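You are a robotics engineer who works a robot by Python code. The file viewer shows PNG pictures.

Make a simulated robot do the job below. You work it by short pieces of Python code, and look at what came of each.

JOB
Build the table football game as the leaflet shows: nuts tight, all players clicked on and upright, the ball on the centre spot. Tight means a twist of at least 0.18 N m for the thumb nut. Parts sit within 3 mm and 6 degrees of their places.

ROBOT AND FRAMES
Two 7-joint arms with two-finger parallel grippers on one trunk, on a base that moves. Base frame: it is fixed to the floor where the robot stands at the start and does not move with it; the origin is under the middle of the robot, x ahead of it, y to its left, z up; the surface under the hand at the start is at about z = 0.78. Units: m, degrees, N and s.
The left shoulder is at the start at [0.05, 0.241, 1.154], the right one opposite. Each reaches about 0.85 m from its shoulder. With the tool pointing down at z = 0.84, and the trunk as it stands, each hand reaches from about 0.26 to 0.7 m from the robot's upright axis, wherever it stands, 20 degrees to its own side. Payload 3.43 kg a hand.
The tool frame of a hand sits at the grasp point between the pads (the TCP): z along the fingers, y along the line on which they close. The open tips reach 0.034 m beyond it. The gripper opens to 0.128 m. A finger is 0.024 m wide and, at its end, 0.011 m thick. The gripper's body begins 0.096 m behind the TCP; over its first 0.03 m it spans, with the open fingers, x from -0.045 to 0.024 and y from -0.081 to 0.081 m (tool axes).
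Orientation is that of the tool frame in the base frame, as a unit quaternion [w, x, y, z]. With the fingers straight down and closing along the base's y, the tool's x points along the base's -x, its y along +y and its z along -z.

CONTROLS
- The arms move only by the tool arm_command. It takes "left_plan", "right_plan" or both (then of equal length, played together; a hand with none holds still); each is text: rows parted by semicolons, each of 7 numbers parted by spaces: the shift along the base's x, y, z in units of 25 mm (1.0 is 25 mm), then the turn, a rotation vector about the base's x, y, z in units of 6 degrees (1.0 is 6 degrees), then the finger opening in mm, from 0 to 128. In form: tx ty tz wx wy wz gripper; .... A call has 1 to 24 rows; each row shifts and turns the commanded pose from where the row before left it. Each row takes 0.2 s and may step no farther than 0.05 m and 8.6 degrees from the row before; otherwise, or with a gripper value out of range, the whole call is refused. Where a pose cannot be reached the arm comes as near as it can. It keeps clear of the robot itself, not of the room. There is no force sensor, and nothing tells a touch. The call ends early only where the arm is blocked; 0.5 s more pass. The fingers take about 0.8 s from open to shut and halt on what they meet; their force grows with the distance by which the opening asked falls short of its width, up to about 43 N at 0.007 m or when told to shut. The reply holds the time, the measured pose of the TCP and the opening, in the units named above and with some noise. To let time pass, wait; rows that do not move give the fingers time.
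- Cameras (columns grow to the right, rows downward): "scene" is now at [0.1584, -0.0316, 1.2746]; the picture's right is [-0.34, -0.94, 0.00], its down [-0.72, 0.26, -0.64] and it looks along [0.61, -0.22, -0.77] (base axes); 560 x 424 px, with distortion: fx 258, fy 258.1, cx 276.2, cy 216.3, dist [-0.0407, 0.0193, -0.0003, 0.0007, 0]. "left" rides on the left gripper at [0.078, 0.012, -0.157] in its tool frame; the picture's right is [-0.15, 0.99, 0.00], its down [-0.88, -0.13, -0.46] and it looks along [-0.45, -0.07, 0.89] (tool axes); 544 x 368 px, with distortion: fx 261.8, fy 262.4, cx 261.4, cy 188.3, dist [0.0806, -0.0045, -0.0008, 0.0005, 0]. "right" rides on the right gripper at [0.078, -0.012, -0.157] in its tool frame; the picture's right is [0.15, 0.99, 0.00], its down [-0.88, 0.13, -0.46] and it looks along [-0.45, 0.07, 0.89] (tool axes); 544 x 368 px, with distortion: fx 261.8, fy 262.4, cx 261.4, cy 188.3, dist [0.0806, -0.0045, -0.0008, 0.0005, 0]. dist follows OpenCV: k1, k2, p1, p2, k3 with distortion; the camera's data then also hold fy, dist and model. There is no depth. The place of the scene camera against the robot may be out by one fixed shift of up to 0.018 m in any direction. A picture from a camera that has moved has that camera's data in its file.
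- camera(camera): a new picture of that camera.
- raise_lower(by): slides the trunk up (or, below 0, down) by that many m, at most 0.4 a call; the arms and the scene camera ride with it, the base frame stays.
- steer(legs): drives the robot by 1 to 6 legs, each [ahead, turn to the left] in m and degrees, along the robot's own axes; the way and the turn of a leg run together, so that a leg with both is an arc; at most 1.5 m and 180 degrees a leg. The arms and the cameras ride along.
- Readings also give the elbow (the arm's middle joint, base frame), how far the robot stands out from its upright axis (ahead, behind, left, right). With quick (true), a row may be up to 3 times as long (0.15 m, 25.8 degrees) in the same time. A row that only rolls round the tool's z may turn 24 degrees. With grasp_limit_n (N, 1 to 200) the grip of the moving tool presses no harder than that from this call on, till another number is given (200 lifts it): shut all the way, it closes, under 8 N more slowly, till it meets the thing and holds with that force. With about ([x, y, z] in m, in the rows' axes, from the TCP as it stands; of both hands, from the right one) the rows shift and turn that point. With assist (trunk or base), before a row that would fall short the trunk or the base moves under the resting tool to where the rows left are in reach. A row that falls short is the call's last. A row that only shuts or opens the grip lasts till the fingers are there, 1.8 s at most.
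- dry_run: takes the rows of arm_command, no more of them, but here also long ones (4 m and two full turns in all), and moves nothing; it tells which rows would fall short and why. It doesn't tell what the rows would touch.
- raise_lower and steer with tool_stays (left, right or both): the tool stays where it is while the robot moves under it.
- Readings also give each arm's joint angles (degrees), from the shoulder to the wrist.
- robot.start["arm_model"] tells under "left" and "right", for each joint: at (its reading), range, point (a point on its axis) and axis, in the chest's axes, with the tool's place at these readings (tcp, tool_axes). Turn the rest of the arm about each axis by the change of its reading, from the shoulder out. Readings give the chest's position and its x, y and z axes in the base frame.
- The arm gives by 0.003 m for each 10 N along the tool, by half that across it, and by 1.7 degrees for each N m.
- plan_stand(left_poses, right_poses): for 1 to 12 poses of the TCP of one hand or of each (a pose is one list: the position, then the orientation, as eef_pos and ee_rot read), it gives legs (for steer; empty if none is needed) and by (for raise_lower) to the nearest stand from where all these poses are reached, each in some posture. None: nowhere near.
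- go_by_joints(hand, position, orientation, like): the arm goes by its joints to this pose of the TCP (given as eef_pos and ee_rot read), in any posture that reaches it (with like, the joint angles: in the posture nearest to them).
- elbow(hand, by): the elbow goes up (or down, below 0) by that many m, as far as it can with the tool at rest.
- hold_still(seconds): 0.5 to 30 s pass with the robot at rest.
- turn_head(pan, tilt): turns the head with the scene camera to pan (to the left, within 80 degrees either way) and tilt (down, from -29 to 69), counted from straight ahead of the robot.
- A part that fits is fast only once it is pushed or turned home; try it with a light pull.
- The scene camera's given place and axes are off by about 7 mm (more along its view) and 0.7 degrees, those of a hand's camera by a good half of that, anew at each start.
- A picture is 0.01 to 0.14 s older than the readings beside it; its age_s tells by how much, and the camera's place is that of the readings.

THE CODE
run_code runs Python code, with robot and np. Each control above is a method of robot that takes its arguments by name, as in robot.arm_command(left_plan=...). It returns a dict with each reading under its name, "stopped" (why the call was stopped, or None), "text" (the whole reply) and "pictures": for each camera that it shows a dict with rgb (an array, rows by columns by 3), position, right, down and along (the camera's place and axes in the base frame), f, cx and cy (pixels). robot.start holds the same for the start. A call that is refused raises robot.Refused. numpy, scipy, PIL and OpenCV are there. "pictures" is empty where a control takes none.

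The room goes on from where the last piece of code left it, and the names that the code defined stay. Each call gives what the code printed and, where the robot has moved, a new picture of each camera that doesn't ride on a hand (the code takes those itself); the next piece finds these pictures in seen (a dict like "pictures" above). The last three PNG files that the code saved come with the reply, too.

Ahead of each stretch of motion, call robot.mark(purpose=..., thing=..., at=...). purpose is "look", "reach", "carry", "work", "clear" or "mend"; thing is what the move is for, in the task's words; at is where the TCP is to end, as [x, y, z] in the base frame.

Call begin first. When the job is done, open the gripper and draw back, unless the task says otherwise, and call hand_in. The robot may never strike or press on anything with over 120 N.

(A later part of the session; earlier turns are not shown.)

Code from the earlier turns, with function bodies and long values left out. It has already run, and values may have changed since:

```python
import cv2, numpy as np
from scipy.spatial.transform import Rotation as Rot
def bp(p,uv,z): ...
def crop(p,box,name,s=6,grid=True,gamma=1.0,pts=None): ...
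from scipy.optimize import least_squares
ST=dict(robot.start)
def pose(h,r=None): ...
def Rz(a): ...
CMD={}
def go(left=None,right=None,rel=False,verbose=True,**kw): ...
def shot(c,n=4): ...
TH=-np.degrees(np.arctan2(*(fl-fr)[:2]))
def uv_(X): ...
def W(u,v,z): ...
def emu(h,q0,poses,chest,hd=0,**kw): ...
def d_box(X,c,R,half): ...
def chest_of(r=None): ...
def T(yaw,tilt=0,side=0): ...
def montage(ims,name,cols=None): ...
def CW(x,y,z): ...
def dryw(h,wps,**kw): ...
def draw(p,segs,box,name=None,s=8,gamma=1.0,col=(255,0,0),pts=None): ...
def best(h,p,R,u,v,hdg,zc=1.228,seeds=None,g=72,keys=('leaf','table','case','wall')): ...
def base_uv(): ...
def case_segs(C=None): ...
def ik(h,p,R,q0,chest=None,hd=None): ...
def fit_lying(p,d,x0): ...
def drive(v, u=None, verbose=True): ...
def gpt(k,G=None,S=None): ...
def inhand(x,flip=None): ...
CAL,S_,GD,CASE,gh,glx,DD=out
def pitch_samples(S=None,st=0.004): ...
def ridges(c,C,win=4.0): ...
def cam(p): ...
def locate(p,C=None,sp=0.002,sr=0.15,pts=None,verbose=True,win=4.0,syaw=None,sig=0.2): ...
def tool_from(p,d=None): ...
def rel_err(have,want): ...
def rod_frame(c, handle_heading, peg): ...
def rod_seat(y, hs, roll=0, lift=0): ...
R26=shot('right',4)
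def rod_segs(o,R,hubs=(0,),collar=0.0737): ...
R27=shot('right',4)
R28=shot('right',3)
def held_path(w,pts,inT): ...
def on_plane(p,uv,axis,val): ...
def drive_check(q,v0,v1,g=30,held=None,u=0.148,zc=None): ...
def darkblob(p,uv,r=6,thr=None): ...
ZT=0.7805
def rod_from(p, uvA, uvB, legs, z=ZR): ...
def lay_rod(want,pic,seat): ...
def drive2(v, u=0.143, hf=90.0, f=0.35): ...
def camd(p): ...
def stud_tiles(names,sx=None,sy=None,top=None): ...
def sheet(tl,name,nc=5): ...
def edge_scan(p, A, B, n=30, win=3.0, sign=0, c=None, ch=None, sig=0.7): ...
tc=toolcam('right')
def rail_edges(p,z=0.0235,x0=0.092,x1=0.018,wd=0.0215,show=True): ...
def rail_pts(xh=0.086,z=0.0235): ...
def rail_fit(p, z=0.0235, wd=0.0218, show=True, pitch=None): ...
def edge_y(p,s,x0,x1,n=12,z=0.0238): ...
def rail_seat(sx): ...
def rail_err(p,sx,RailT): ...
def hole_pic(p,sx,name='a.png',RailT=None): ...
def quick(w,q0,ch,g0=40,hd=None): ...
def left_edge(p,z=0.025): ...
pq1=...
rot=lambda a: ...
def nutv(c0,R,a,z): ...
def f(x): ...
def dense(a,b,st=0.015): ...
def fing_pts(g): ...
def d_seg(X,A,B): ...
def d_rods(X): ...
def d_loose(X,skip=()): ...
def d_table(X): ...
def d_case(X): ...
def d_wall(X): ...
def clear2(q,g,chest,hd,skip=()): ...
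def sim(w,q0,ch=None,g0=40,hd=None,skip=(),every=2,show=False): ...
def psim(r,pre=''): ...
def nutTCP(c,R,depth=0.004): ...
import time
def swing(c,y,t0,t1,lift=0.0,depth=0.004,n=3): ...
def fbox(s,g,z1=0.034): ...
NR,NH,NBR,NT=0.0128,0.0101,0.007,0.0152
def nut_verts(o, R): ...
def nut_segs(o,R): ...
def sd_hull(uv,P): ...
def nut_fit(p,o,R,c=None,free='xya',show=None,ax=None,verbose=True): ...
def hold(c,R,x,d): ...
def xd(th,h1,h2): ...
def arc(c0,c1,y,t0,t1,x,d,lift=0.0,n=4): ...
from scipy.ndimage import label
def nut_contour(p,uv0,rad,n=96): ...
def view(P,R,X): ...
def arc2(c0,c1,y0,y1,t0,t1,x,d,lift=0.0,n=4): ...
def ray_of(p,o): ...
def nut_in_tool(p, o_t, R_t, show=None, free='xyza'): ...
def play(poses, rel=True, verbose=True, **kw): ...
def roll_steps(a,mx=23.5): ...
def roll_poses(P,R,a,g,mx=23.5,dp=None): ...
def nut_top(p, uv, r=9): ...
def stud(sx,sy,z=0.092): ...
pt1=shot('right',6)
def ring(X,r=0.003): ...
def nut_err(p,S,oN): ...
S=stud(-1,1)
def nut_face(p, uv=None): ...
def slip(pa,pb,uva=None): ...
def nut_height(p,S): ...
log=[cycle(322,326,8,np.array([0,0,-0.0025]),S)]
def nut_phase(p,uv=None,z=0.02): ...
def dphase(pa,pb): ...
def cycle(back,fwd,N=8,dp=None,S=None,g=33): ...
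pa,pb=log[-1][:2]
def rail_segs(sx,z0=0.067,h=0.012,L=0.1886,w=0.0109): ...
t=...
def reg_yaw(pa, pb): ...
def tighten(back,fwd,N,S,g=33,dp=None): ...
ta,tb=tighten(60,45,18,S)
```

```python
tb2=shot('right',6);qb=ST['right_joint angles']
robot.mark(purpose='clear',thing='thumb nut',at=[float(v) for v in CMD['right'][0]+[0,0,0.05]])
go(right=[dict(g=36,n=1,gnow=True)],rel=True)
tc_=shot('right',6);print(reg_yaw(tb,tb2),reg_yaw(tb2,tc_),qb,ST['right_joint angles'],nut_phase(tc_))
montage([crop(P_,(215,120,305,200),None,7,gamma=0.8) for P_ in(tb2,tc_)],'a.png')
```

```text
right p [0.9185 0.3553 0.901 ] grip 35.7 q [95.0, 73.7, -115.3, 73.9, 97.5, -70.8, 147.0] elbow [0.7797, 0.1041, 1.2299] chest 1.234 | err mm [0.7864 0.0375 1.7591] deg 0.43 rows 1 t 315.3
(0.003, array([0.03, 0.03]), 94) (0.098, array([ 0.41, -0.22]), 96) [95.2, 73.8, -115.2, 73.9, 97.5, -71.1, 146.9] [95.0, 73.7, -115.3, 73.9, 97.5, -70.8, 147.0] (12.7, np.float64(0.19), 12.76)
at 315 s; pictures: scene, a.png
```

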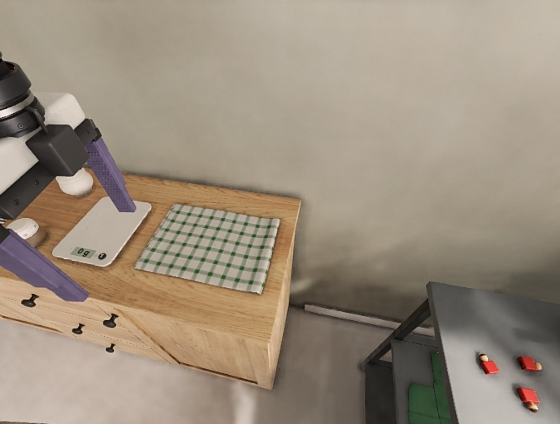

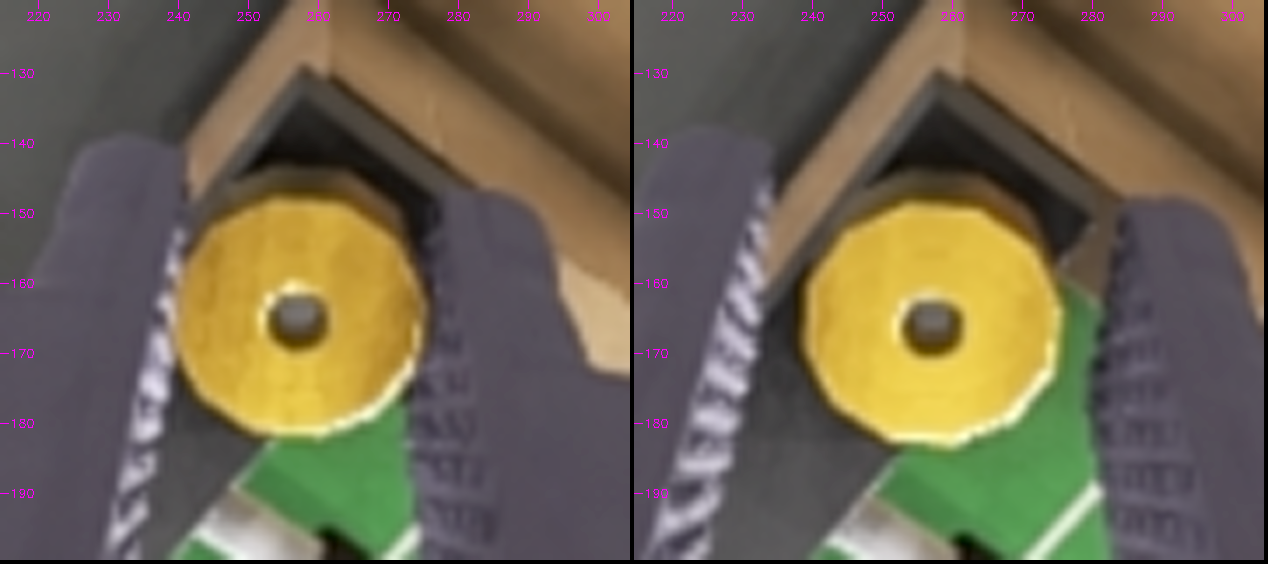

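```python
robot.mark(purpose='work',thing='thumb nut',at=[float(v) for v in CMD['right'][0]])
Pn,Rn=CMD['right'];play([(Pn,Rn,0)],grasp_limit_n=28,verbose=False);ta=shot('right',4)
play([(Pn,Rn@Rz(a),0) for a in(5,13,20)]);tb=shot('right',4)
print(nut_phase(ta),nut_phase(tb),ta['r']['right_grip_width'],ta['r']['right_joint angles'][6],tb['r']['right_joint angles'][6])
locate(tb,win=5)
montage([crop(P_,(215,120,305,200),None,7,gamma=0.8) for P_ in(ta,tb)],'a.png');draw(camd(tb),case_segs(),(0,0,544,368),'r.png',2.4)
```

```text
right p [0.9187 0.3554 0.901 ] grip 24.4 q [94.3, 73.9, -114.2, 74.0, 97.1, -71.0, 166.8] elbow [0.7822, 0.1045, 1.2302] chest 1.233 | err mm [1.  0.1 1.8] deg 0.70 rows 3 t 317.2
(12.8, np.float64(0.211), 12.78) (12.9, np.float64(0.2), 12.75) 0.0244 147.1 166.8
locate: n 37 rms 0.03 d mm [ 1.35 -0.19 -0.1 ] deg [ 0.01 -0.05 -0.02] sd [0.63 0.64 0.74]
at 317 s; pictures: scene, a.png, r.png
```

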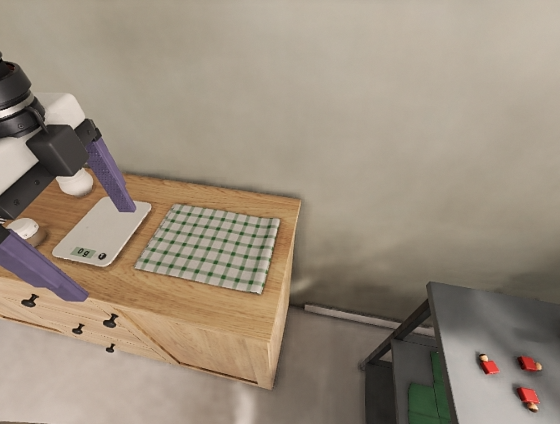

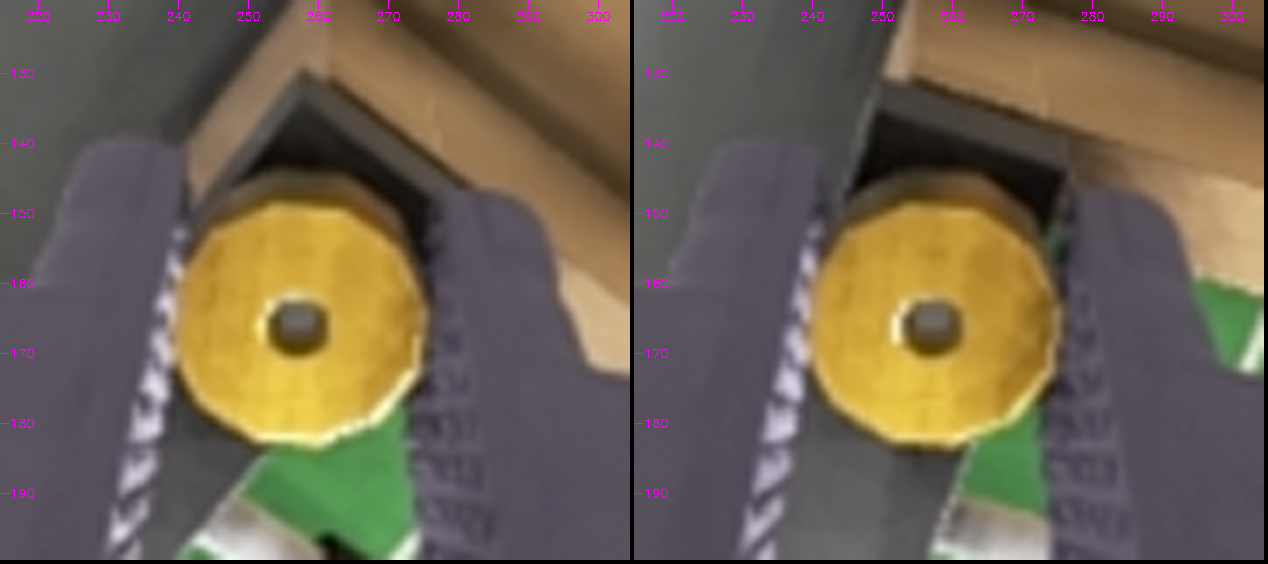

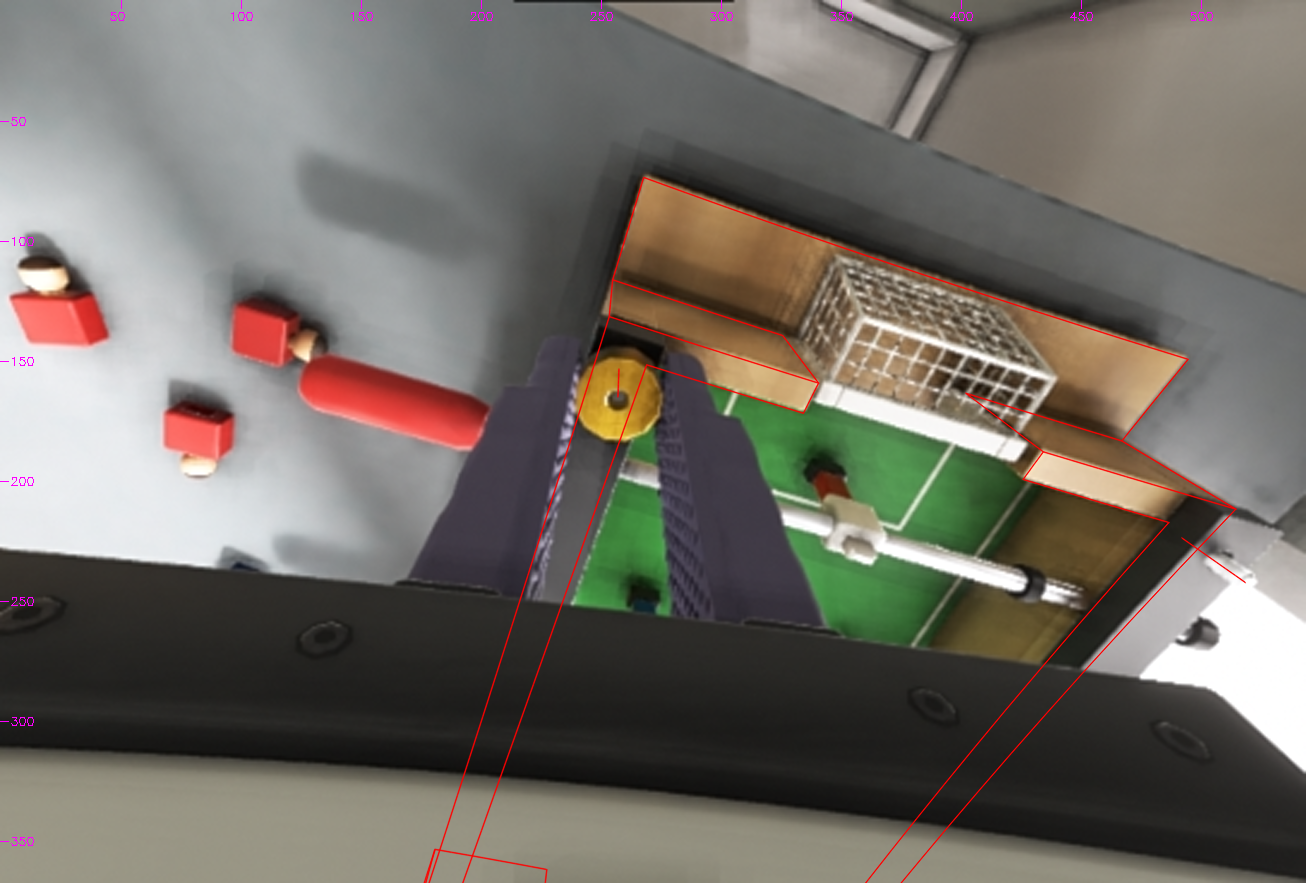

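```python
def Rof(p): 
    q=p['r']['right_ee_rot'];return Rot.from_quat([q[1],q[2],q[3],q[0]]).as_matrix()
def lagp(p,Rc): 
    c=dict(p);t=tool_from(p,np.zeros(6))[1];return [round(float(np.degrees(Rot.from_matrix(Rc.T@R).as_rotvec()[2])),2) for R in(Rof(p),t)]
Rnow=CMD['right'][1];Rpb=Rnow@Rz(-5);Rpa=Rpb@Rz(-326)
for l in log: print('start',lagp(l[0],Rpa),'end',lagp(l[1],Rpb),l[1]['r']['right_joint angles'])
print('18N',lagp(tb2,Rnow@Rz(-20)),'open',lagp(tc_,Rnow@Rz(-20)),'closed',lagp(ta,Rnow@Rz(-20)),'28N',lagp(tb,Rnow))
for i in range(3): p=shot('right',1);print(lagp(p,Rnow),p['r']['right_joint angles'])
```

```text
start [-0.04, 0.06] end [0.27, 0.17] [93.4, 73.6, -113.0, 73.4, 97.0, -71.6, 162.4]
start [-0.04, 0.02] end [-0.14, -0.03] [92.7, 74.0, -111.7, 74.0, 96.2, -72.1, 162.5]
start [-0.25, -0.15] end [0.27, 0.25] [94.8, 73.6, -114.7, 73.7, 97.3, -71.5, 162.6]
start [-0.4, -0.35] end [0.02, 0.07] [95.1, 73.5, -114.9, 73.6, 97.6, -71.4, 162.2]
18N [-0.46, -0.33] open [-0.3, -0.32] closed [-0.3, -0.33] 28N [-0.67, -0.6]
[-0.67, -0.6] [94.3, 73.9, -114.2, 74.0, 97.1, -71.0, 166.8]
[-0.67, -0.6] [94.3, 73.9, -114.2, 74.0, 97.1, -71.0, 166.8]
[-0.67, -0.6] [94.3, 73.9, -114.2, 74.0, 97.1, -71.0, 166.8]
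at 317 s; pictures: none, as the robot has not moved
```

```python
def gold(p,minpx=12):
    im=p['rgb'].astype(float);m=((im[...,0]-im[...,2])/(im.sum(2)+40)>0.22)&(im[...,1]>0.55*im[...,0])&(im[...,2]<0.42*im[...,0]);L,k=label(m);o=[]
    for i in range(1,k+1):
        yy,xx=np.where(L==i)
        if minpx<=len(yy)<2500 and np.ptp(xx)<70 and np.ptp(yy)<70: o.append((np.array([xx.mean(),yy.mean()]),len(yy)))
    return o
for nm in('R8','R9','R10','R24','R25','R26','R27','R28','R33','R36','RA','RB','ps0','ps1','ps3','pb1'):
    p=globals()[nm]
    for uv,n in gold(p):
        X=uv_(bp(cam(p),uv,ZT+0.007))
        if X[0]>0.8 and -0.3<X[1]<0.25: print(nm,uv.round(0),n,X.round(3))
```

```text
R25 [151.  86.] 249 [0.988 0.094 0.788]
R26 [149.   5.] 271 [ 0.958 -0.011  0.788]
R26 [104. 136.] 714 [0.989 0.095 0.788]
R27 [ 73. 133.] 1201 [0.987 0.095 0.788]
R28 [183.  49.] 369 [ 0.962 -0.019  0.788]
R28 [152. 143.] 307 [0.99  0.096 0.788]
RB [275. 170.] 184 [0.96  0.105 0.788]
at 317 s; pictures: none, as the robot has not moved
```

```python
oC,RC=nut_fit(R27,W(0.988,0.095,ZT+NH/2),Rz(TH),c=cam(R27),show='a.png');nut_fit(R26,W(0.988,0.095,ZT+NH/2),Rz(TH),c=cam(R26));oD,RD_=nut_fit(R28,W(0.962,-0.019,ZT+NH/2),Rz(TH),c=cam(R28),show='b.png')
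q0=np.array(ST['right_joint angles'],float);Pn,Rn=CMD['right']
qv=sim([dict(p=Pn+[0,0,0.06]),dict(p=W(0.82,0.42,1.05),R=T(20,0),roll=-100)],q0,g0=36,show=True)['q']
t0=time.time()
for nm,o in(('C',oC),('D',oD)):
  for vr in(0.29,0.2,0.1):
    for y in(-70,-55,-40,-25,-10):
      for th in(45,):
        x,d=xd(th,.0043,.0118);Ra=T(y,th);Pa=hold(o,Ra,x,d);ch=W(0.144,vr,1.228)
        r=sim([dict(p=W(0.88,0.25,0.99),R=T(y+20,25)),dict(p=Pa+[0,0,0.04],R=Ra),dict(p=Pa)],qv,ch,every=3)
        if r['err']<0.02: psim(r,'%s %.2f %d'%(nm,vr,y))
print(time.time()-t0)
```

```text
nut [0.9879 0.0948 0.7856] turn 26.5 flat heading 26.5 grow -0.60 rms 0.57 n 92
nut [0.989  0.0955 0.7856] turn 0.3 flat heading 0.3 grow -0.45 rms 0.63 n 92
nut [ 0.9622 -0.0191  0.7856] turn 17.7 flat heading 17.7 grow -0.30 rms 0.40 n 96
 rows 15 err 0.0000 q [ 110.  118.  -89.   91.   81. -109.   42.] lim [59. 29. 34. 51. 68.  6.  5.] dq 11 {'fcase': 0.026, 'frods': 0.04}
C 0.29 -70 rows 16 err 0.0000 q [ 137.  124. -136.   33.   32.  -68.  100.] lim [33.  7. 11. 31. 85.  6. 71.] dq 14 {'leaf': 0.0, 'ftable': 0.001, 'case': 0.022}
C 0.29 -55 rows 15 err 0.0000 q [ 128.  137. -124.   54.   22.  -65.   93.] lim [42.  2. 23. 42. 85.  6. 79.] dq 10 {'leaf': -0.031, 'ftable': 0.001, 'case': 0.041}
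C 0.20 -70 rows 16 err 0.0000 q [ 149.  121. -145.   36.   28.  -76.  106.] lim [21. 19.  1. 34. 85.  6. 60.] dq 16 {'leaf': -0.013, 'ftable': 0.001, 'case': 0.022}
C 0.20 -55 rows 15 err 0.0000 q [ 126.  126. -139.   58.   33.  -70.  107.] lim [44. 14.  8. 43. 85.  6. 65.] dq 9 {'leaf': -0.003, 'ftable': 0.001, 'case': 0.041}
C 0.20 -40 rows 13 err 0.0000 q [ 124.  138. -129.   70.   21.  -64.   95.] lim [46.  7. 18. 40. 85.  7. 77.] dq 8 {'leaf': -0.036, 'ftable': 0.001}
C 0.20 -25 rows 12 err 0.0000 q [ 119.  145. -126.   76.   21.  -52.   84.] lim [51.  1. 21. 38. 86.  7. 88.] dq 11 {'leaf': -0.046, 'ftable': 0.001}
C 0.20 -10 rows 11 err 0.0000 q [ 109.  147. -129.   77.   26.  -34.   77.] lim [58.  0. 18. 38. 86.  8. 95.] dq 20 {'leaf': -0.035, 'ftable': 0.001}
C 0.10 -70 rows 16 err 0.0000 q [  47.   72. -142.   24.  131.  -60.  113.] lim [60. 30.  2. 22. 33.  6. 49.] dq 31 {'leaf': 0.041, 'ftable': 0.001, 'case': 0.022}
C 0.10 -55 rows 15 err 0.0000 q [  72.   87. -144.   54.   88.  -51.  128.] lim [60. 29.  3. 49. 76.  6. 44.] dq 34 {'ftable': 0.001, 'case': 0.041}
C 0.10 -40 rows 13 err 0.0000 q [ 133.  128. -141.   69.   23.  -73.  103.] lim [37. 19.  6. 45. 85.  7. 60.] dq 17 {'leaf': -0.028, 'ftable': 0.001}
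C 0.10 -25 rows 12 err 0.0000 q [ 121.  132. -137.   78.   22.  -61.   98.] lim [49. 14. 10. 42. 86.  8. 74.] dq 6 {'leaf': -0.025, 'ftable': 0.001}
C 0.10 -10 rows 11 err 0.0000 q [ 125.  145. -127.   82.   18.  -50.   73.] lim [45.  2. 20. 40. 86.  9. 99.] dq 7 {'leaf': -0.051, 'ftable': 0.001}
D 0.29 -70 rows 18 err 0.0000 q [ 128.  133. -122.   31.   28.  -59.   91.] lim [42.  3. 25. 29. 85.  6. 80.] dq 13 {'leaf': -0.018, 'ftable': 0.001}
D 0.29 -55 rows 16 err 0.0000 q [ 109.  139. -134.   50.   42.  -47.   97.] lim [60.  1. 13. 42. 85.  6. 75.] dq 17 {'leaf': -0.002, 'ftable': 0.001}
D 0.29 -40 rows 15 err 0.0000 q [  99.  141. -142.   58.   42.  -30.  100.] lim [60.  0.  5. 40. 85.  6. 72.] dq 48 {'leaf': -0.001, 'ftable': 0.001}
D 0.20 -70 rows 18 err 0.0000 q [ 124.  130. -134.   46.   36.  -69.  106.] lim [46. 13. 13. 44. 85.  6. 66.] dq 9 {'leaf': -0.009, 'ftable': 0.001}
D 0.20 -55 rows 16 err 0.0000 q [ 119.  141. -125.   62.   26.  -64.   98.] lim [51.  4. 22. 43. 85.  6. 74.] dq 8 {'leaf': -0.032, 'ftable': 0.001}
D 0.20 -40 rows 15 err 0.0000 q [ 108.  145. -130.   71.   29.  -50.   97.] lim [60.  1. 17. 40. 85.  7. 75.] dq 14 {'leaf': -0.027, 'ftable': 0.001}
D 0.20 -25 rows 14 err 0.0000 q [  99.  146. -135.   74.   27.  -32.   97.] lim [59.  0. 12. 38. 86.  7. 75.] dq 29 {'leaf': -0.026, 'ftable': 0.001}
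D 0.20 -10 rows 13 err 0.0000 q [  94.  147. -141.   71.   17.  -13.  103.] lim [58.  0.  6. 38. 86.  8. 69.] dq 33 {'leaf': -0.028, 'ftable': 0.001}
D 0.10 -70 rows 18 err 0.0000 q [ 131.  123. -143.   50.   38.  -78.  115.] lim [39. 24.  2. 48. 84.  6. 52.] dq 16 {'leaf': -0.006, 'ftable': 0.001}
D 0.10 -55 rows 16 err 0.0000 q [ 115.  127. -139.   67.   38.  -70.  115.] lim [55. 18.  8. 49. 85.  6. 57.] dq 8 {'leaf': -0.0, 'ftable': 0.001}
D 0.10 -40 rows 15 err 0.0000 q [ 115.  139. -132.   77.   25.  -63.  103.] lim [55.  8. 15. 44. 85.  7. 69.] dq 8 {'leaf': -0.03, 'ftable': 0.001}
D 0.10 -25 rows 14 err 0.0000 q [ 111.  146. -129.   83.   21.  -50.   93.] lim [59.  0. 18. 40. 86.  8. 79.] dq 9 {'leaf': -0.043, 'ftable': 0.001}
D 0.10 -10 rows 13 err 0.0000 q [ 100.  146. -134.   83.   20.  -32.   93.] lim [59.  1. 13. 38. 86.  9. 79.] dq 16 {'leaf': -0.037, 'ftable': 0.001}
3.0882580280303955
at 317 s; pictures: a.png, b.png
```

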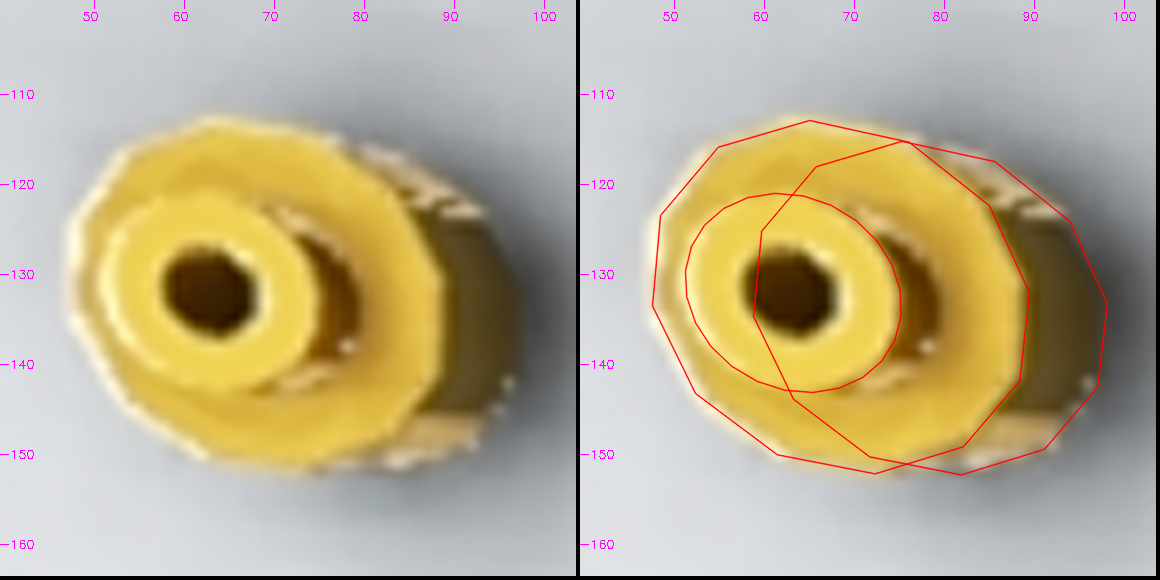

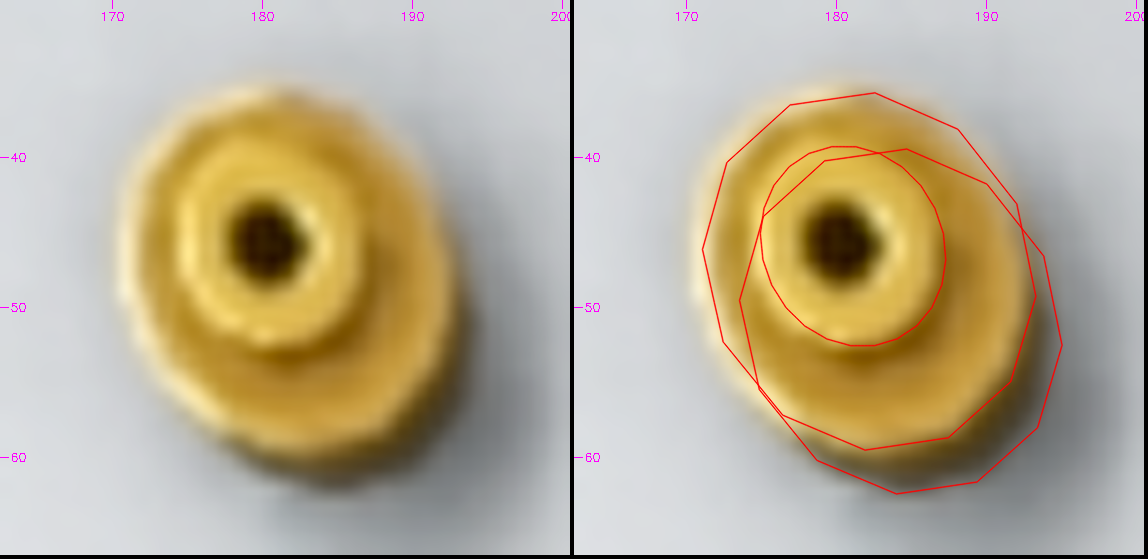

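```python
t0=time.time()
SE=[[60,90,-90,60,100,-60,60],[60,90,-120,60,40,-60,100]]
for nm,o in(('C',oC),('D',oD)):
  for vr,ys in((0.25,(-60,-45,-30)),(0.1,(-60,-30,0)),(-0.15,(-30,0,30,60)),(-0.35,(30,45,60,75))):
    for y in ys:
        x,d=xd(45,.0043,.0118);Ra=T(y,45);Pa=hold(o,Ra,x,d);b=best('right',Pa,Ra,0.144,vr,90,seeds=SE,g=36)
        if b is not None: print(nm,vr,y,'score %.3f'%b[0],b[1].round(0),'leaf %.3f'%b[2]['leaf'],'case %.3f'%b[2]['case'],uv_(b[3]).round(2))
print(time.time()-t0)
```

```text
C 0.25 -60 score 0.025 [-59.  88. -38.  51. 110. -33. 120.] leaf 0.105 case 0.025 [0.69 0.29 1.2 ]
C 0.25 -45 score 0.056 [-52.  94. -58.  65.  81. -14. 148.] leaf 0.102 case 0.056 [0.7  0.31 1.22]
C 0.1 -60 score 0.025 [-33.  71.   5.  47.  52. -73. 118.] leaf 0.028 case 0.025 [0.68 0.11 1.14]
C 0.1 -30 score 0.065 [-56. 103. -42.  76.  58. -24. 161.] leaf 0.078 case 0.084 [0.69 0.21 1.25]
C 0.1 0 score 0.039 [  60.  108. -140.   82.   -4.  -26.  166.] leaf 0.046 case 0.147 [0.68 0.07 1.26]
C -0.15 -30 score 0.027 [  75.   66. -141.   43.   84.  -53.  118.] leaf 0.027 case 0.084 [0.66 0.03 1.18]
C -0.15 0 score 0.030 [  86.   86. -142.   71.   42.  -41.  122.] leaf 0.030 case 0.147 [ 0.69 -0.07  1.21]
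C -0.15 30 score 0.039 [-13.  95. -60.  73. -18. -17. 165.] leaf 0.039 case 0.199 [ 0.7  -0.09  1.24]
C -0.15 60 score 0.048 [  53.   89. -138.   52.   71.   34.   60.] leaf 0.048 case 0.245 [ 0.69 -0.09  1.2 ]
C -0.35 30 score -0.002 [  74.   63. -142.   39.   76.  -12.   83.] leaf -0.002 case 0.199 [ 0.66 -0.16  1.17]
C -0.35 45 score 0.001 [  63.   69. -124.   36.  158.   -6.  -21.] leaf 0.001 case 0.221 [ 0.67 -0.19  1.16]
C -0.35 60 score -0.030 [  47.   60. -121.    9.   27.   31.  111.] leaf -0.030 case 0.245 [ 0.65 -0.18  1.11]
D 0.25 -45 score 0.065 [   0.   85. -133.   63.  150.    8.   91.] leaf 0.066 case 0.169 [0.69 0.29 1.18]
D 0.25 -30 score -0.000 [  92.  139. -146.   66.   31.  -24.  113.] leaf -0.000 case 0.190 [0.6  0.07 1.2 ]
D 0.1 -60 score 0.065 [  41.   95. -128.   62.   92.  -40.  133.] leaf 0.081 case 0.138 [0.7  0.14 1.23]
D 0.1 -30 score 0.039 [  54.  106. -141.   81.   31.  -30.  162.] leaf 0.045 case 0.190 [0.69 0.08 1.26]
D 0.1 0 score -0.018 [  86.  137. -145.   81.   -9.  -18.  135.] leaf -0.018 case 0.260 [ 0.61 -0.07  1.22]
D -0.15 -30 score 0.027 [  87.   90. -142.   73.   56.  -58.  133.] leaf 0.027 case 0.190 [ 0.7  -0.09  1.21]
D -0.15 0 score 0.014 [-34. 103. -50.  88.  18. -33. 167.] leaf 0.014 case 0.260 [ 0.69 -0.06  1.27]
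D -0.15 30 score 0.007 [  66.  108. -137.   83.  -39.  -21.  171.] leaf 0.007 case 0.310 [ 0.68 -0.18  1.25]
D -0.15 60 score 0.036 [  21.   91. -127.   60.   92.   53.   46.] leaf 0.036 case 0.357 [ 0.7  -0.11  1.22]
D -0.35 30 score -0.002 [  88.   87. -143.   72.   20.  -22.  119.] leaf -0.002 case 0.310 [ 0.69 -0.27  1.21]
D -0.35 45 score 0.012 [-57.  92.  -5.  67. -36.  -9. 166.] leaf 0.012 case 0.333 [ 0.69 -0.28  1.22]
D -0.35 60 score 0.032 [-45.  75.   7.  57. -26.  13. 119.] leaf 0.032 case 0.357 [ 0.69 -0.34  1.16]
D -0.35 75 score 0.035 [-18.  75. -19.  36.  -8.  37.  92.] leaf 0.035 case 0.380 [ 0.68 -0.31  1.14]
5.324363708496094
at 317 s; pictures: none, as the robot has not moved
```

```python
q0=np.array(ST['right_joint angles'],float);Pn,Rn=CMD['right']
ps=[(Pn+[0,0,0.03],Rn,36),(Pn+[0,0,0.05],Rn,36)]+roll_poses(Pn+[0,0,0.05],Rn,-170,36);o=emu('right',q0,ps,*chest_of());qv=o[-1][0];print(qv.round(0))
for nm,o in(('C',oC),('D',oD)):
    for a in(-75,-60,-45,-30):
      for th in(25,32,40):
        x,d=xd(th,.0043,.0118);Ra=T(a+180,-th);Pa=hold(o,Ra,-x,d)
        r=sim([dict(p=W(0.86,0.36,0.99),R=T(a+170,-10)),dict(p=Pa+[0,0,0.06],R=Ra),dict(p=Pa)],qv,every=3)
        if r['err']<0.01: psim(r,'%s %d %d'%(nm,a,th))
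```

```text
[  99.   76. -110.   76.   95.  -79.   -2.]
C -75 25 rows 18 err 0.0048 q [ 147.  113. -141.    8.   57.  -65. -100.] lim [23. 24.  6.  6. 70. 14. 72.] dq 19 {'leaf': 0.038, 'ftable': 0.002, 'fcase': 0.055}
C -75 32 rows 18 err 0.0000 q [ 149.  115. -146.   13.   50.  -65.  -91.] lim [21. 25.  1. 11. 70. 14. 81.] dq 20 {'leaf': 0.03, 'ftable': 0.001, 'fcase': 0.055}
C -75 40 rows 18 err 0.0000 q [ 152.  117. -147.   18.   37.  -68.  -82.] lim [18. 27.  0. 16. 70. 14. 90.] dq 24 {'leaf': 0.019, 'ftable': 0.001, 'fcase': 0.055}
C -60 25 rows 18 err 0.0000 q [ 121.  123. -131.   36.   65.  -61. -100.] lim [49. 19. 16. 34. 70. 16. 72.] dq 9 {'leaf': 0.032, 'ftable': 0.001, 'fcase': 0.055}
C -60 32 rows 18 err 0.0000 q [ 118.  123. -137.   44.   60.  -60.  -87.] lim [52. 20. 10. 42. 70. 16. 85.] dq 9 {'leaf': 0.035, 'ftable': 0.001, 'fcase': 0.055}
C -60 40 rows 18 err 0.0000 q [ 116.  121. -145.   49.   55.  -60.  -74.] lim [54. 21.  2. 47. 70. 16. 98.] dq 10 {'leaf': 0.038, 'ftable': 0.001, 'fcase': 0.055}
C -45 25 rows 18 err 0.0000 q [ 116.  130. -124.   47.   62.  -57. -111.] lim [54. 14. 23. 45. 70. 17. 61.] dq 10 {'leaf': 0.023, 'ftable': 0.001, 'fcase': 0.055}
C -45 32 rows 18 err 0.0000 q [ 113.  131. -129.   56.   54.  -55.  -97.] lim [57. 13. 18. 52. 70. 17. 75.] dq 10 {'leaf': 0.022, 'ftable': 0.001, 'fcase': 0.055}
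C -45 40 rows 18 err 0.0000 q [ 111.  131. -135.   62.   43.  -54.  -82.] lim [59. 14. 12. 52. 70. 17. 88.] dq 10 {'leaf': 0.019, 'ftable': 0.001, 'fcase': 0.055}
C -30 25 rows 18 err 0.0000 q [ 115.  136. -120.   53.   62.  -53. -128.] lim [55.  9. 27. 50. 70. 19. 44.] dq 11 {'leaf': 0.011, 'ftable': 0.001, 'fcase': 0.055}
C -30 32 rows 18 err 0.0000 q [ 112.  139. -123.   62.   51.  -49. -114.] lim [58.  7. 24. 50. 70. 19. 58.] dq 11 {'leaf': 0.004, 'ftable': 0.001, 'fcase': 0.055}
C -30 40 rows 18 err 0.0000 q [ 111.  141. -128.   68.   36.  -47.  -97.] lim [59.  5. 19. 50. 70. 19. 73.] dq 11 {'leaf': -0.008, 'ftable': 0.001, 'fcase': 0.055}
D -75 25 rows 20 err 0.0094 q [ 130.  121. -125.    8.   62.  -60. -111.] lim [40. 15. 22.  6. 70. 14. 60.] dq 21 {'leaf': 0.025, 'ftable': 0.004, 'fcase': 0.055}
D -75 32 rows 20 err 0.0000 q [ 131.  122. -135.   13.   60.  -58. -101.] lim [39. 16. 12. 11. 70. 14. 71.] dq 14 {'leaf': 0.017, 'ftable': 0.001, 'fcase': 0.055}
D -75 40 rows 20 err 0.0000 q [ 126.  124. -142.   26.   55.  -59.  -85.] lim [44. 17.  5. 24. 70. 14. 87.] dq 10 {'leaf': 0.013, 'ftable': 0.001, 'fcase': 0.055}
D -60 25 rows 20 err 0.0000 q [ 119.  131. -119.   29.   63.  -57. -117.] lim [51.  9. 28. 27. 70. 16. 55.] dq 10 {'leaf': 0.014, 'ftable': 0.001, 'fcase': 0.055}
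D -60 32 rows 20 err 0.0000 q [ 115.  135. -125.   41.   56.  -55. -101.] lim [55.  9. 22. 39. 70. 16. 71.] dq 8 {'leaf': 0.009, 'ftable': 0.001, 'fcase': 0.055}
D -60 40 rows 20 err 0.0000 q [ 113.  135. -132.   49.   47.  -54.  -86.] lim [57.  9. 15. 47. 70. 16. 86.] dq 8 {'leaf': 0.005, 'ftable': 0.001, 'fcase': 0.055}
D -45 25 rows 20 err 0.0000 q [ 115.  139. -115.   39.   63.  -53. -130.] lim [55.  4. 32. 37. 70. 17. 42.] dq 10 {'leaf': 0.003, 'ftable': 0.001, 'fcase': 0.055}
D -45 32 rows 20 err 0.0000 q [ 112.  143. -119.   51.   54.  -49. -114.] lim [58.  2. 28. 49. 70. 17. 58.] dq 10 {'leaf': -0.005, 'ftable': 0.001, 'fcase': 0.055}
D -45 40 rows 20 err 0.0000 q [ 111.  144. -125.   59.   41.  -47.  -97.] lim [59.  1. 22. 52. 70. 17. 75.] dq 10 {'leaf': -0.015, 'ftable': 0.001, 'fcase': 0.055}
D -30 25 rows 20 err 0.0000 q [ 111.  142. -117.   43.   74.  -47. -148.] lim [59.  1. 30. 41. 70. 19. 24.] dq 11 {'leaf': 0.003, 'ftable': 0.001, 'fcase': 0.055}
D -30 32 rows 20 err 0.0000 q [ 103.  143. -129.   54.   72.  -34. -129.] lim [65.  1. 18. 50. 70. 19. 43.] dq 17 {'leaf': 0.006, 'ftable': 0.001, 'fcase': 0.055}
D -30 40 rows 20 err 0.0000 q [ 100.  145. -135.   62.   49.  -28. -101.] lim [65.  0. 12. 49. 70. 19. 70.] dq 19 {'leaf': -0.005, 'ftable': 0.001, 'fcase': 0.055}
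at 317 s; pictures: none, as the robot has not moved
```

```python
res=[];t0=time.time()
for fam in(1,-1):
  rl=-60 if fam>0 else -170
  ps=[(Pn+[0,0,0.03],Rn,36),(Pn+[0,0,0.05],Rn,36)]+roll_poses(Pn+[0,0,0.05],Rn,rl,36);qv=emu('right',q0,ps,*chest_of())[-1][0]
  for nm,o in(('C',oC),('D',oD)):
    for vr in(0.15,0.07,0.0,-0.08):
      for a in(-75,-60,-45,-30):
       for th in(30,45):
        if fam>0 and th==30: continue
        x,d=xd(th,.0043,.0118);Ra=T(a,th) if fam>0 else T(a+180,-th);Pa=hold(o,Ra,fam*x,d);ch=W(0.144,vr,1.228)
        Rv=T(a+15,10) if fam>0 else T(a+170,-10)
        ra=sim([dict(p=W(0.88,uv_(o)[1]+0.08+0.252-vr,1.0),R=Rv)],qv,every=50)
        if ra['err']>0.002: continue
        r=sim([dict(p=Pa+[0,0,0.06],R=Ra),dict(p=Pa)],ra['q'],ch,every=2)
        if r['err']<0.002 and r['c']['leaf']>0.05: psim(r,'%s fam %d vr %.2f a %d th %d leaf %.3f'%(nm,fam,vr,a,th,r['c']['leaf']))
print(time.time()-t0)
```

```text
C fam 1 vr 0.07 a -60 th 45 leaf 0.071 rows 8 err 0.0000 q [  66.   79. -144.   43.  103.  -55.  123.] lim [66. 26.  3. 41. 61. 17. 47.] dq 20 {'ftable': 0.001, 'case': 0.033}
C fam 1 vr 0.07 a -45 th 45 leaf 0.071 rows 8 err 0.0000 q [  76.   91. -140.   63.   71.  -52.  131.] lim [65. 24.  6. 56. 93. 20. 41.] dq 17 {'ftable': 0.001}
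C fam 1 vr 0.00 a -45 th 45 leaf 0.065 rows 8 err 0.0000 q [  75.   82. -140.   55.   80.  -55.  128.] lim [64. 34.  7. 53. 84. 20. 44.] dq 16 {'ftable': 0.001}
C fam 1 vr 0.00 a -30 th 45 leaf 0.056 rows 8 err 0.0000 q [  86.   92. -144.   70.   56.  -52.  130.] lim [64. 31.  2. 57. 94. 23. 42.] dq 13 {'leaf': 0.056, 'ftable': 0.001}
D fam 1 vr 0.00 a -75 th 45 leaf 0.053 rows 8 err 0.0000 q [  57.   76. -146.   35.  124.  -60.  121.] lim [66. 23.  0. 33. 40. 15. 45.] dq 24 {'leaf': 0.053, 'ftable': 0.001}
D fam 1 vr 0.00 a -60 th 45 leaf 0.065 rows 8 err 0.0000 q [  75.   90. -143.   59.   84.  -56.  133.] lim [64. 20.  2. 57. 80. 18. 39.] dq 18 {'ftable': 0.001}
D fam 1 vr -0.08 a -60 th 45 leaf 0.055 rows 8 err 0.0000 q [  73.   79. -142.   50.   93.  -61.  130.] lim [65. 32.  5. 48. 71. 17. 41.] dq 17 {'leaf': 0.055, 'ftable': 0.001}
C fam -1 vr 0.15 a -60 th 45 leaf 0.080 rows 7 err 0.0000 q [  64.   87. -146.   51.   99.  -47.  -55.] lim [ 69.  19.   1.  49.  65.  18. 104.] dq 25 {'ftable': 0.001}
C fam -1 vr 0.07 a -60 th 30 leaf 0.089 rows 7 err 0.0000 q [  71.   88. -142.   43.  114.  -50.  -74.] lim [66. 29.  4. 41. 50. 17. 98.] dq 24 {'ftable': 0.001}
C fam -1 vr 0.07 a -60 th 45 leaf 0.071 rows 7 err 0.0000 q [  66.   79. -143.   43.  103.  -55.  -57.] lim [ 69.  30.   4.  41.  61.  16. 111.] dq 21 {'ftable': 0.001}
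C fam -1 vr 0.07 a -45 th 30 leaf 0.061 rows 7 err 0.0000 q [ 112.  108. -146.   58.   68.  -59.  -77.] lim [58. 27.  1. 56. 92. 19. 92.] dq 12 {'ftable': 0.001}
C fam -1 vr 0.07 a -45 th 45 leaf 0.075 rows 7 err 0.0000 q [  82.   92. -146.   63.   71.  -52.  -49.] lim [69. 27.  1. 60. 93. 19. 99.] dq 17 {'ftable': 0.001}
C fam -1 vr 0.00 a -60 th 30 leaf 0.072 rows 7 err 0.0000 q [  69.   77. -146.   33.  125.  -55.  -76.] lim [66. 40.  1. 31. 39. 17. 96.] dq 22 {'ftable': 0.001}
C fam -1 vr 0.00 a -45 th 30 leaf 0.086 rows 7 err 0.0000 q [  85.   89. -143.   52.   95.  -50.  -73.] lim [66. 37.  3. 50. 69. 19. 97.] dq 14 {'ftable': 0.001}
C fam -1 vr 0.00 a -45 th 45 leaf 0.066 rows 7 err 0.0000 q [  79.   81. -145.   55.   81.  -54.  -52.] lim [ 66.  38.   2.  53.  83.  19. 104.] dq 11 {'ftable': 0.001}
C fam -1 vr 0.00 a -30 th 30 leaf 0.066 rows 7 err 0.0000 q [ 105.  103. -145.   63.   69.  -52.  -80.] lim [65. 34.  2. 61. 92. 21. 86.] dq 11 {'ftable': 0.001}
C fam -1 vr 0.00 a -30 th 45 leaf 0.057 rows 7 err 0.0000 q [  82.   92. -140.   70.   56.  -52.  -50.] lim [67. 34.  6. 60. 93. 21. 90.] dq 13 {'leaf': 0.057, 'ftable': 0.001}
C fam -1 vr -0.08 a -45 th 30 leaf 0.064 rows 7 err 0.0000 q [  71.   75. -132.   37.  106.  -55.  -77.] lim [64. 51. 15. 35. 58. 22. 95.] dq 11 {'ftable': 0.001}
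C fam -1 vr -0.08 a -30 th 30 leaf 0.074 rows 7 err 0.0000 q [  85.   85. -139.   53.   89.  -48.  -78.] lim [64. 48.  8. 51. 75. 23. 90.] dq 9 {'ftable': 0.001}
D fam -1 vr 0.00 a -75 th 45 leaf 0.053 rows 7 err 0.0000 q [  56.   76. -145.   35.  123.  -60.  -58.] lim [ 70.  26.   2.  33.  41.  15. 114.] dq 31 {'leaf': 0.053, 'ftable': 0.001}
D fam -1 vr 0.00 a -60 th 45 leaf 0.067 rows 7 err 0.0000 q [  73.   90. -142.   59.   85.  -56.  -47.] lim [ 71.  23.   4.  57.  79.  17. 108.] dq 16 {'ftable': 0.001}
D fam -1 vr -0.08 a -75 th 30 leaf 0.064 rows 6 err 0.0000 q [  64.   78. -141.   32.  128.  -62.  -67.] lim [ 67.  37.   6.  30.  36.  15. 105.] dq 25 {'ftable': 0.001}
D fam -1 vr -0.08 a -60 th 30 leaf 0.076 rows 6 err 0.0000 q [  84.   91. -142.   52.   97.  -57.  -63.] lim [ 67.  34.   5.  50.  67.  17. 109.] dq 17 {'ftable': 0.001}
D fam -1 vr -0.08 a -60 th 45 leaf 0.055 rows 7 err 0.0000 q [  76.   79. -147.   50.   95.  -60.  -50.] lim [ 67.  35.   0.  48.  69.  16. 115.] dq 14 {'leaf': 0.055, 'ftable': 0.001}
D fam -1 vr -0.08 a -45 th 30 leaf 0.052 rows 6 err 0.0000 q [ 105.  105. -143.   65.   69.  -60.  -68.] lim [65. 31.  4. 63. 92. 19. 98.] dq 12 {'leaf': 0.052, 'ftable': 0.001}
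8.443622350692749
at 317 s; pictures: none, as the robot has not moved
```

```python
ZRAIL=0.081
def d_case(X):
    d=np.minimum(d_box(X,CASE['c']+[0,0,.0405],CASE['R'],np.array([.118,.19,.0405])),d_box(X,CASE['c']+[0,0,.005],CASE['R'],np.array([.116,.228,.008])))
    d=np.minimum(d,d_box(X,CASE['c']+[0,0,.043],CASE['R'],np.array([.043,.226,.043])))
    for a in(-1,1):
        for b in(-1,1): d=np.minimum(d,d_box(X,stud(a,b,0.088),CASE['R'],np.array([.013,.013,.009])))
    return d
ps=[(Pn+[0,0,0.03],Rn,36),(Pn+[0,0,0.05],Rn,36)];qv=emu('right',q0,ps,*chest_of())[-1][0]
for nm,o,As in(('C',oC,(-60,-45,-32)),('D',oD,(-72,-60,-44))):
  for vr in(0.08,0.03,-0.02):
    for a in As:
      for th in(42,48):
        x,d=xd(th,.0043,.0118);Ra=T(a,th);Pa=hold(o,Ra,x,d);ch=W(0.144,vr,1.228)
        ra=sim([dict(p=W(0.88,uv_(o)[1]+0.08+0.252-vr,1.0),R=T(a+15,10))],qv,every=50)
        if ra['err']>0.002: continue
        r=sim([dict(p=Pa+[0,0,0.06],R=Ra),dict(p=Pa)],ra['q'],ch,every=2)
        if r['err']<0.002 and r['c']['leaf']>0.04: psim(r,'%s vr %.2f a %d th %d leaf %.3f'%(nm,vr,a,th,r['c']['leaf']))
```

```text
C vr 0.08 a -60 th 42 leaf 0.081 rows 7 err 0.0000 q [  70.   82. -146.   45.  104.  -53.  121.] lim [66. 25.  1. 43. 60. 18. 50.] dq 25 {'ftable': 0.001, 'case': 0.02}
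C vr 0.08 a -60 th 48 leaf 0.067 rows 8 err 0.0000 q [  64.   78. -144.   43.  102.  -55.  126.] lim [67. 25.  3. 41. 62. 18. 45.] dq 20 {'table': 0.055, 'ftable': 0.001, 'case': 0.002}
C vr 0.08 a -45 th 42 leaf 0.065 rows 7 err 0.0000 q [  82.   95. -143.   63.   71.  -51.  126.] lim [61. 22.  3. 56. 93. 21. 46.] dq 27 {'ftable': 0.001, 'case': 0.034}
C vr 0.08 a -45 th 48 leaf 0.071 rows 8 err 0.0000 q [  74.   90. -141.   63.   69.  -52.  135.] lim [67. 22.  5. 56. 95. 21. 37.] dq 17 {'table': 0.055, 'ftable': 0.001, 'case': 0.022}
C vr 0.03 a -60 th 42 leaf 0.063 rows 7 err 0.0000 q [  65.   75. -142.   37.  109.  -57.  118.] lim [65. 33.  5. 35. 55. 18. 51.] dq 21 {'ftable': 0.001, 'case': 0.02}
C vr 0.03 a -60 th 48 leaf 0.045 rows 8 err 0.0000 q [  61.   71. -142.   33.  108.  -60.  121.] lim [65. 33.  3. 31. 56. 18. 47.] dq 18 {'leaf': 0.045, 'table': 0.055, 'ftable': 0.001, 'case': 0.002}
C vr 0.03 a -45 th 42 leaf 0.075 rows 7 err 0.0000 q [  82.   88. -145.   59.   78.  -53.  126.] lim [66. 30.  1. 57. 86. 21. 46.] dq 14 {'ftable': 0.001, 'case': 0.034}
C vr 0.03 a -45 th 48 leaf 0.065 rows 8 err 0.0000 q [  76.   84. -143.   58.   75.  -55.  133.] lim [66. 30.  4. 56. 89. 20. 39.] dq 18 {'table': 0.055, 'ftable': 0.001, 'case': 0.022}
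C vr 0.03 a -32 th 42 leaf 0.058 rows 7 err 0.0000 q [  90.   98. -144.   70.   57.  -51.  124.] lim [63. 27.  3. 56. 95. 23. 48.] dq 17 {'leaf': 0.058, 'ftable': 0.001}
C vr 0.03 a -32 th 48 leaf 0.053 rows 8 err 0.0000 q [  82.   93. -144.   71.   53.  -53.  135.] lim [66. 27.  2. 55. 95. 23. 37.] dq 16 {'leaf': 0.053, 'table': 0.055, 'ftable': 0.001, 'case': 0.052}
C vr -0.02 a -45 th 42 leaf 0.067 rows 7 err 0.0000 q [  79.   80. -144.   52.   86.  -54.  123.] lim [64. 38.  3. 50. 78. 21. 49.] dq 12 {'ftable': 0.001, 'case': 0.034}
C vr -0.02 a -45 th 48 leaf 0.055 rows 8 err 0.0000 q [  75.   76. -144.   51.   83.  -56.  129.] lim [64. 38.  3. 49. 81. 21. 43.] dq 11 {'leaf': 0.055, 'table': 0.055, 'ftable': 0.001, 'case': 0.022}
C vr -0.02 a -32 th 42 leaf 0.063 rows 7 err 0.0000 q [  87.   90. -143.   65.   65.  -52.  125.] lim [64. 35.  3. 61. 94. 24. 47.] dq 13 {'ftable': 0.001}
C vr -0.02 a -32 th 48 leaf 0.053 rows 8 err 0.0000 q [  83.   85. -145.   66.   61.  -54.  134.] lim [64. 35.  1. 59. 94. 23. 38.] dq 10 {'leaf': 0.053, 'table': 0.055, 'ftable': 0.001, 'case': 0.052}
D vr -0.02 a -72 th 42 leaf 0.064 rows 7 err 0.0000 q [  64.   80. -145.   40.  115.  -59.  123.] lim [65. 25.  2. 38. 49. 16. 46.] dq 31 {'ftable': 0.001}
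D vr -0.02 a -72 th 48 leaf 0.045 rows 8 err 0.0000 q [  58.   74. -145.   36.  117.  -62.  125.] lim [68. 25.  1. 34. 47. 16. 42.] dq 22 {'leaf': 0.045, 'table': 0.055, 'ftable': 0.001}
D vr -0.02 a -60 th 42 leaf 0.065 rows 7 err 0.0000 q [  76.   91. -142.   58.   86.  -57.  130.] lim [67. 23.  4. 56. 78. 19. 42.] dq 16 {'ftable': 0.001}
D vr -0.02 a -60 th 48 leaf 0.060 rows 8 err 0.0000 q [  73.   85. -144.   56.   87.  -58.  135.] lim [68. 23.  3. 54. 77. 18. 37.] dq 19 {'table': 0.055, 'ftable': 0.001}
at 317 s; pictures: none, as the robot has not moved
```

```python
u0,v0,_=base_uv();vr=-0.02;aC=-32;th=43
Pn,Rn=CMD['right'];x,d=xd(th,.0043,.0118);Ra=T(aC,th);Pa=hold(oC,Ra,x,d)
w=[dict(p=Pn+[0,0,0.05]),dict(p=W(0.90,0.095+0.07+v0-vr,1.0),R=T(aC+10,12),g=46)]
r=sim(w,ST['right_joint angles'],g0=36,show=True,every=1);drive_check(r['q'],v0,vr,g=46)
Rh=T(aC,20);Ph=hold(oC+[0,0,0.06],Rh,0,0)-0.005*Rz(TH+aC)[:,0]
r=sim([dict(p=Ph,R=Rh),dict(p=Pa+[0,0,0.015],R=Ra),dict(p=Pa)],r['q'],W(0.144,vr,1.23),show=True,every=1)
robot.mark(purpose='clear',thing='thumb nut',at=[float(v) for v in Pn+[0,0,0.05]])
go(right=[dict(g=36,n=1,gnow=True)],rel=True)
robot.mark(purpose='reach',thing='thumb nut',at=[float(v) for v in Pa])
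go(right=w,rel=True)
pu1=shot('right',4);crop(pu1,(0,0,544,368),'r.png',2.4)
```

```text
rows 10 err 0.0000 q [107. 111. -99.  79.  71. -94.  79.] lim [62. 36. 34. 60. 68. 21.  5.] dq 13 {'fcase': 0.007, 'frods': 0.038}
   drive {'leaf': 0.095, 'table': 0.308, 'case': 0.216, 'wall': 0.197, 'fleaf': 0.211, 'ftable': 0.184}
 rows 8 err 0.0000 q [  84.   88. -143.   65.   64.  -51.  127.] lim [63. 36.  4. 62. 93. 25. 45.] dq 17 {'ftable': 0.001}
right p [0.9187 0.3553 0.901 ] grip 36.6 q [94.3, 73.9, -114.2, 74.0, 97.1, -71.0, 167.4] elbow [0.7822, 0.1045, 1.2302] chest 1.233 | err mm [0.9864 0.0375 1.7591] deg 0.22 rows 1 t 317.9
right p [0.9981 0.0487 1.0024] grip 45.6 q [104.9, 111.1, -97.0, 80.1, 71.5, -93.7, 79.6] elbow [0.7092, -0.0724, 1.2021] chest 1.231 | err mm [-0.5428  0.1298  2.4   ] deg 0.21 rows 10 t 320.5
at 321 s; pictures: scene, r.png
```

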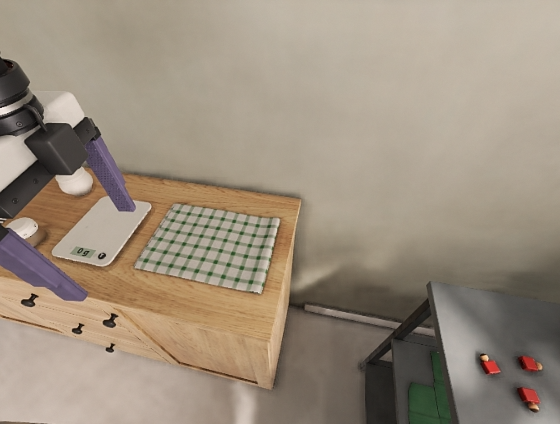

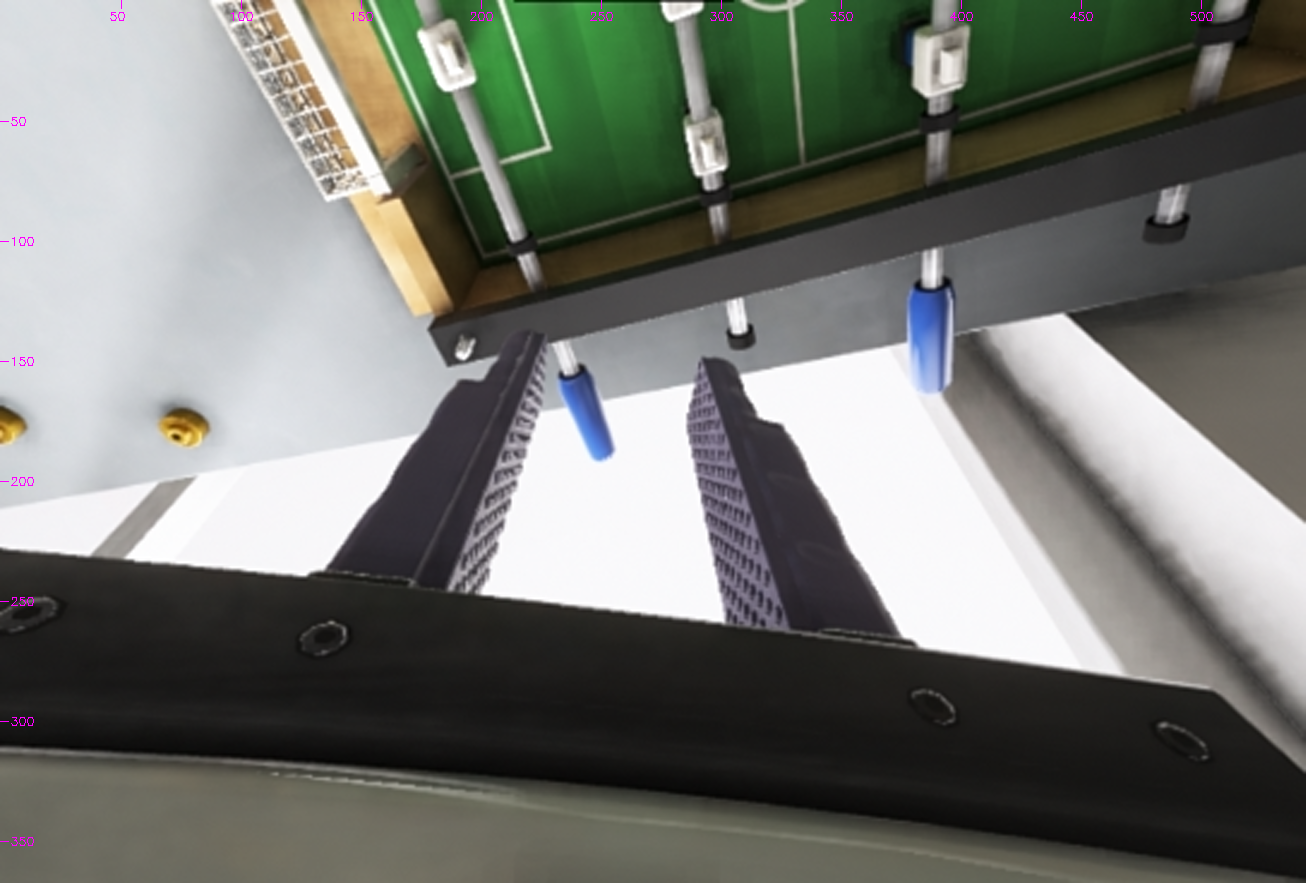

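```python
drive2(-0.02,0.144,90.2)
w=[dict(p=Ph,R=Rh,g=46)]
r=sim(w+[dict(p=Pa+[0,0,0.015],R=Ra),dict(p=Pa)],ST['right_joint angles'],show=True,every=1);dryw('right',w+[dict(p=Pa+[0,0,0.015],R=Ra),dict(p=Pa)])
print(view(Ph,Rh,oC))
pu2=shot('right',5);oC1,RC1=nut_fit(pu2,oC,RC,c=cam(pu2),show='a.png')
```

```text
drive [[-0.271, 0.48]] None [ 0.1427 -0.022  90.1743] t 322.7
 rows 8 err 0.0000 q [  87.   88. -146.   64.   65.  -51.  127.] lim [65. 36.  0. 61. 91. 25. 45.] dq 13 {'ftable': 0.001}
dry: every row is in reach
(array([[260., 120.]]), array([0.247]))
nut [0.9888 0.0981 0.7856] turn 2.2 flat heading 28.7 grow -0.80 rms 1.27 n 80
at 323 s; pictures: scene, a.png
```

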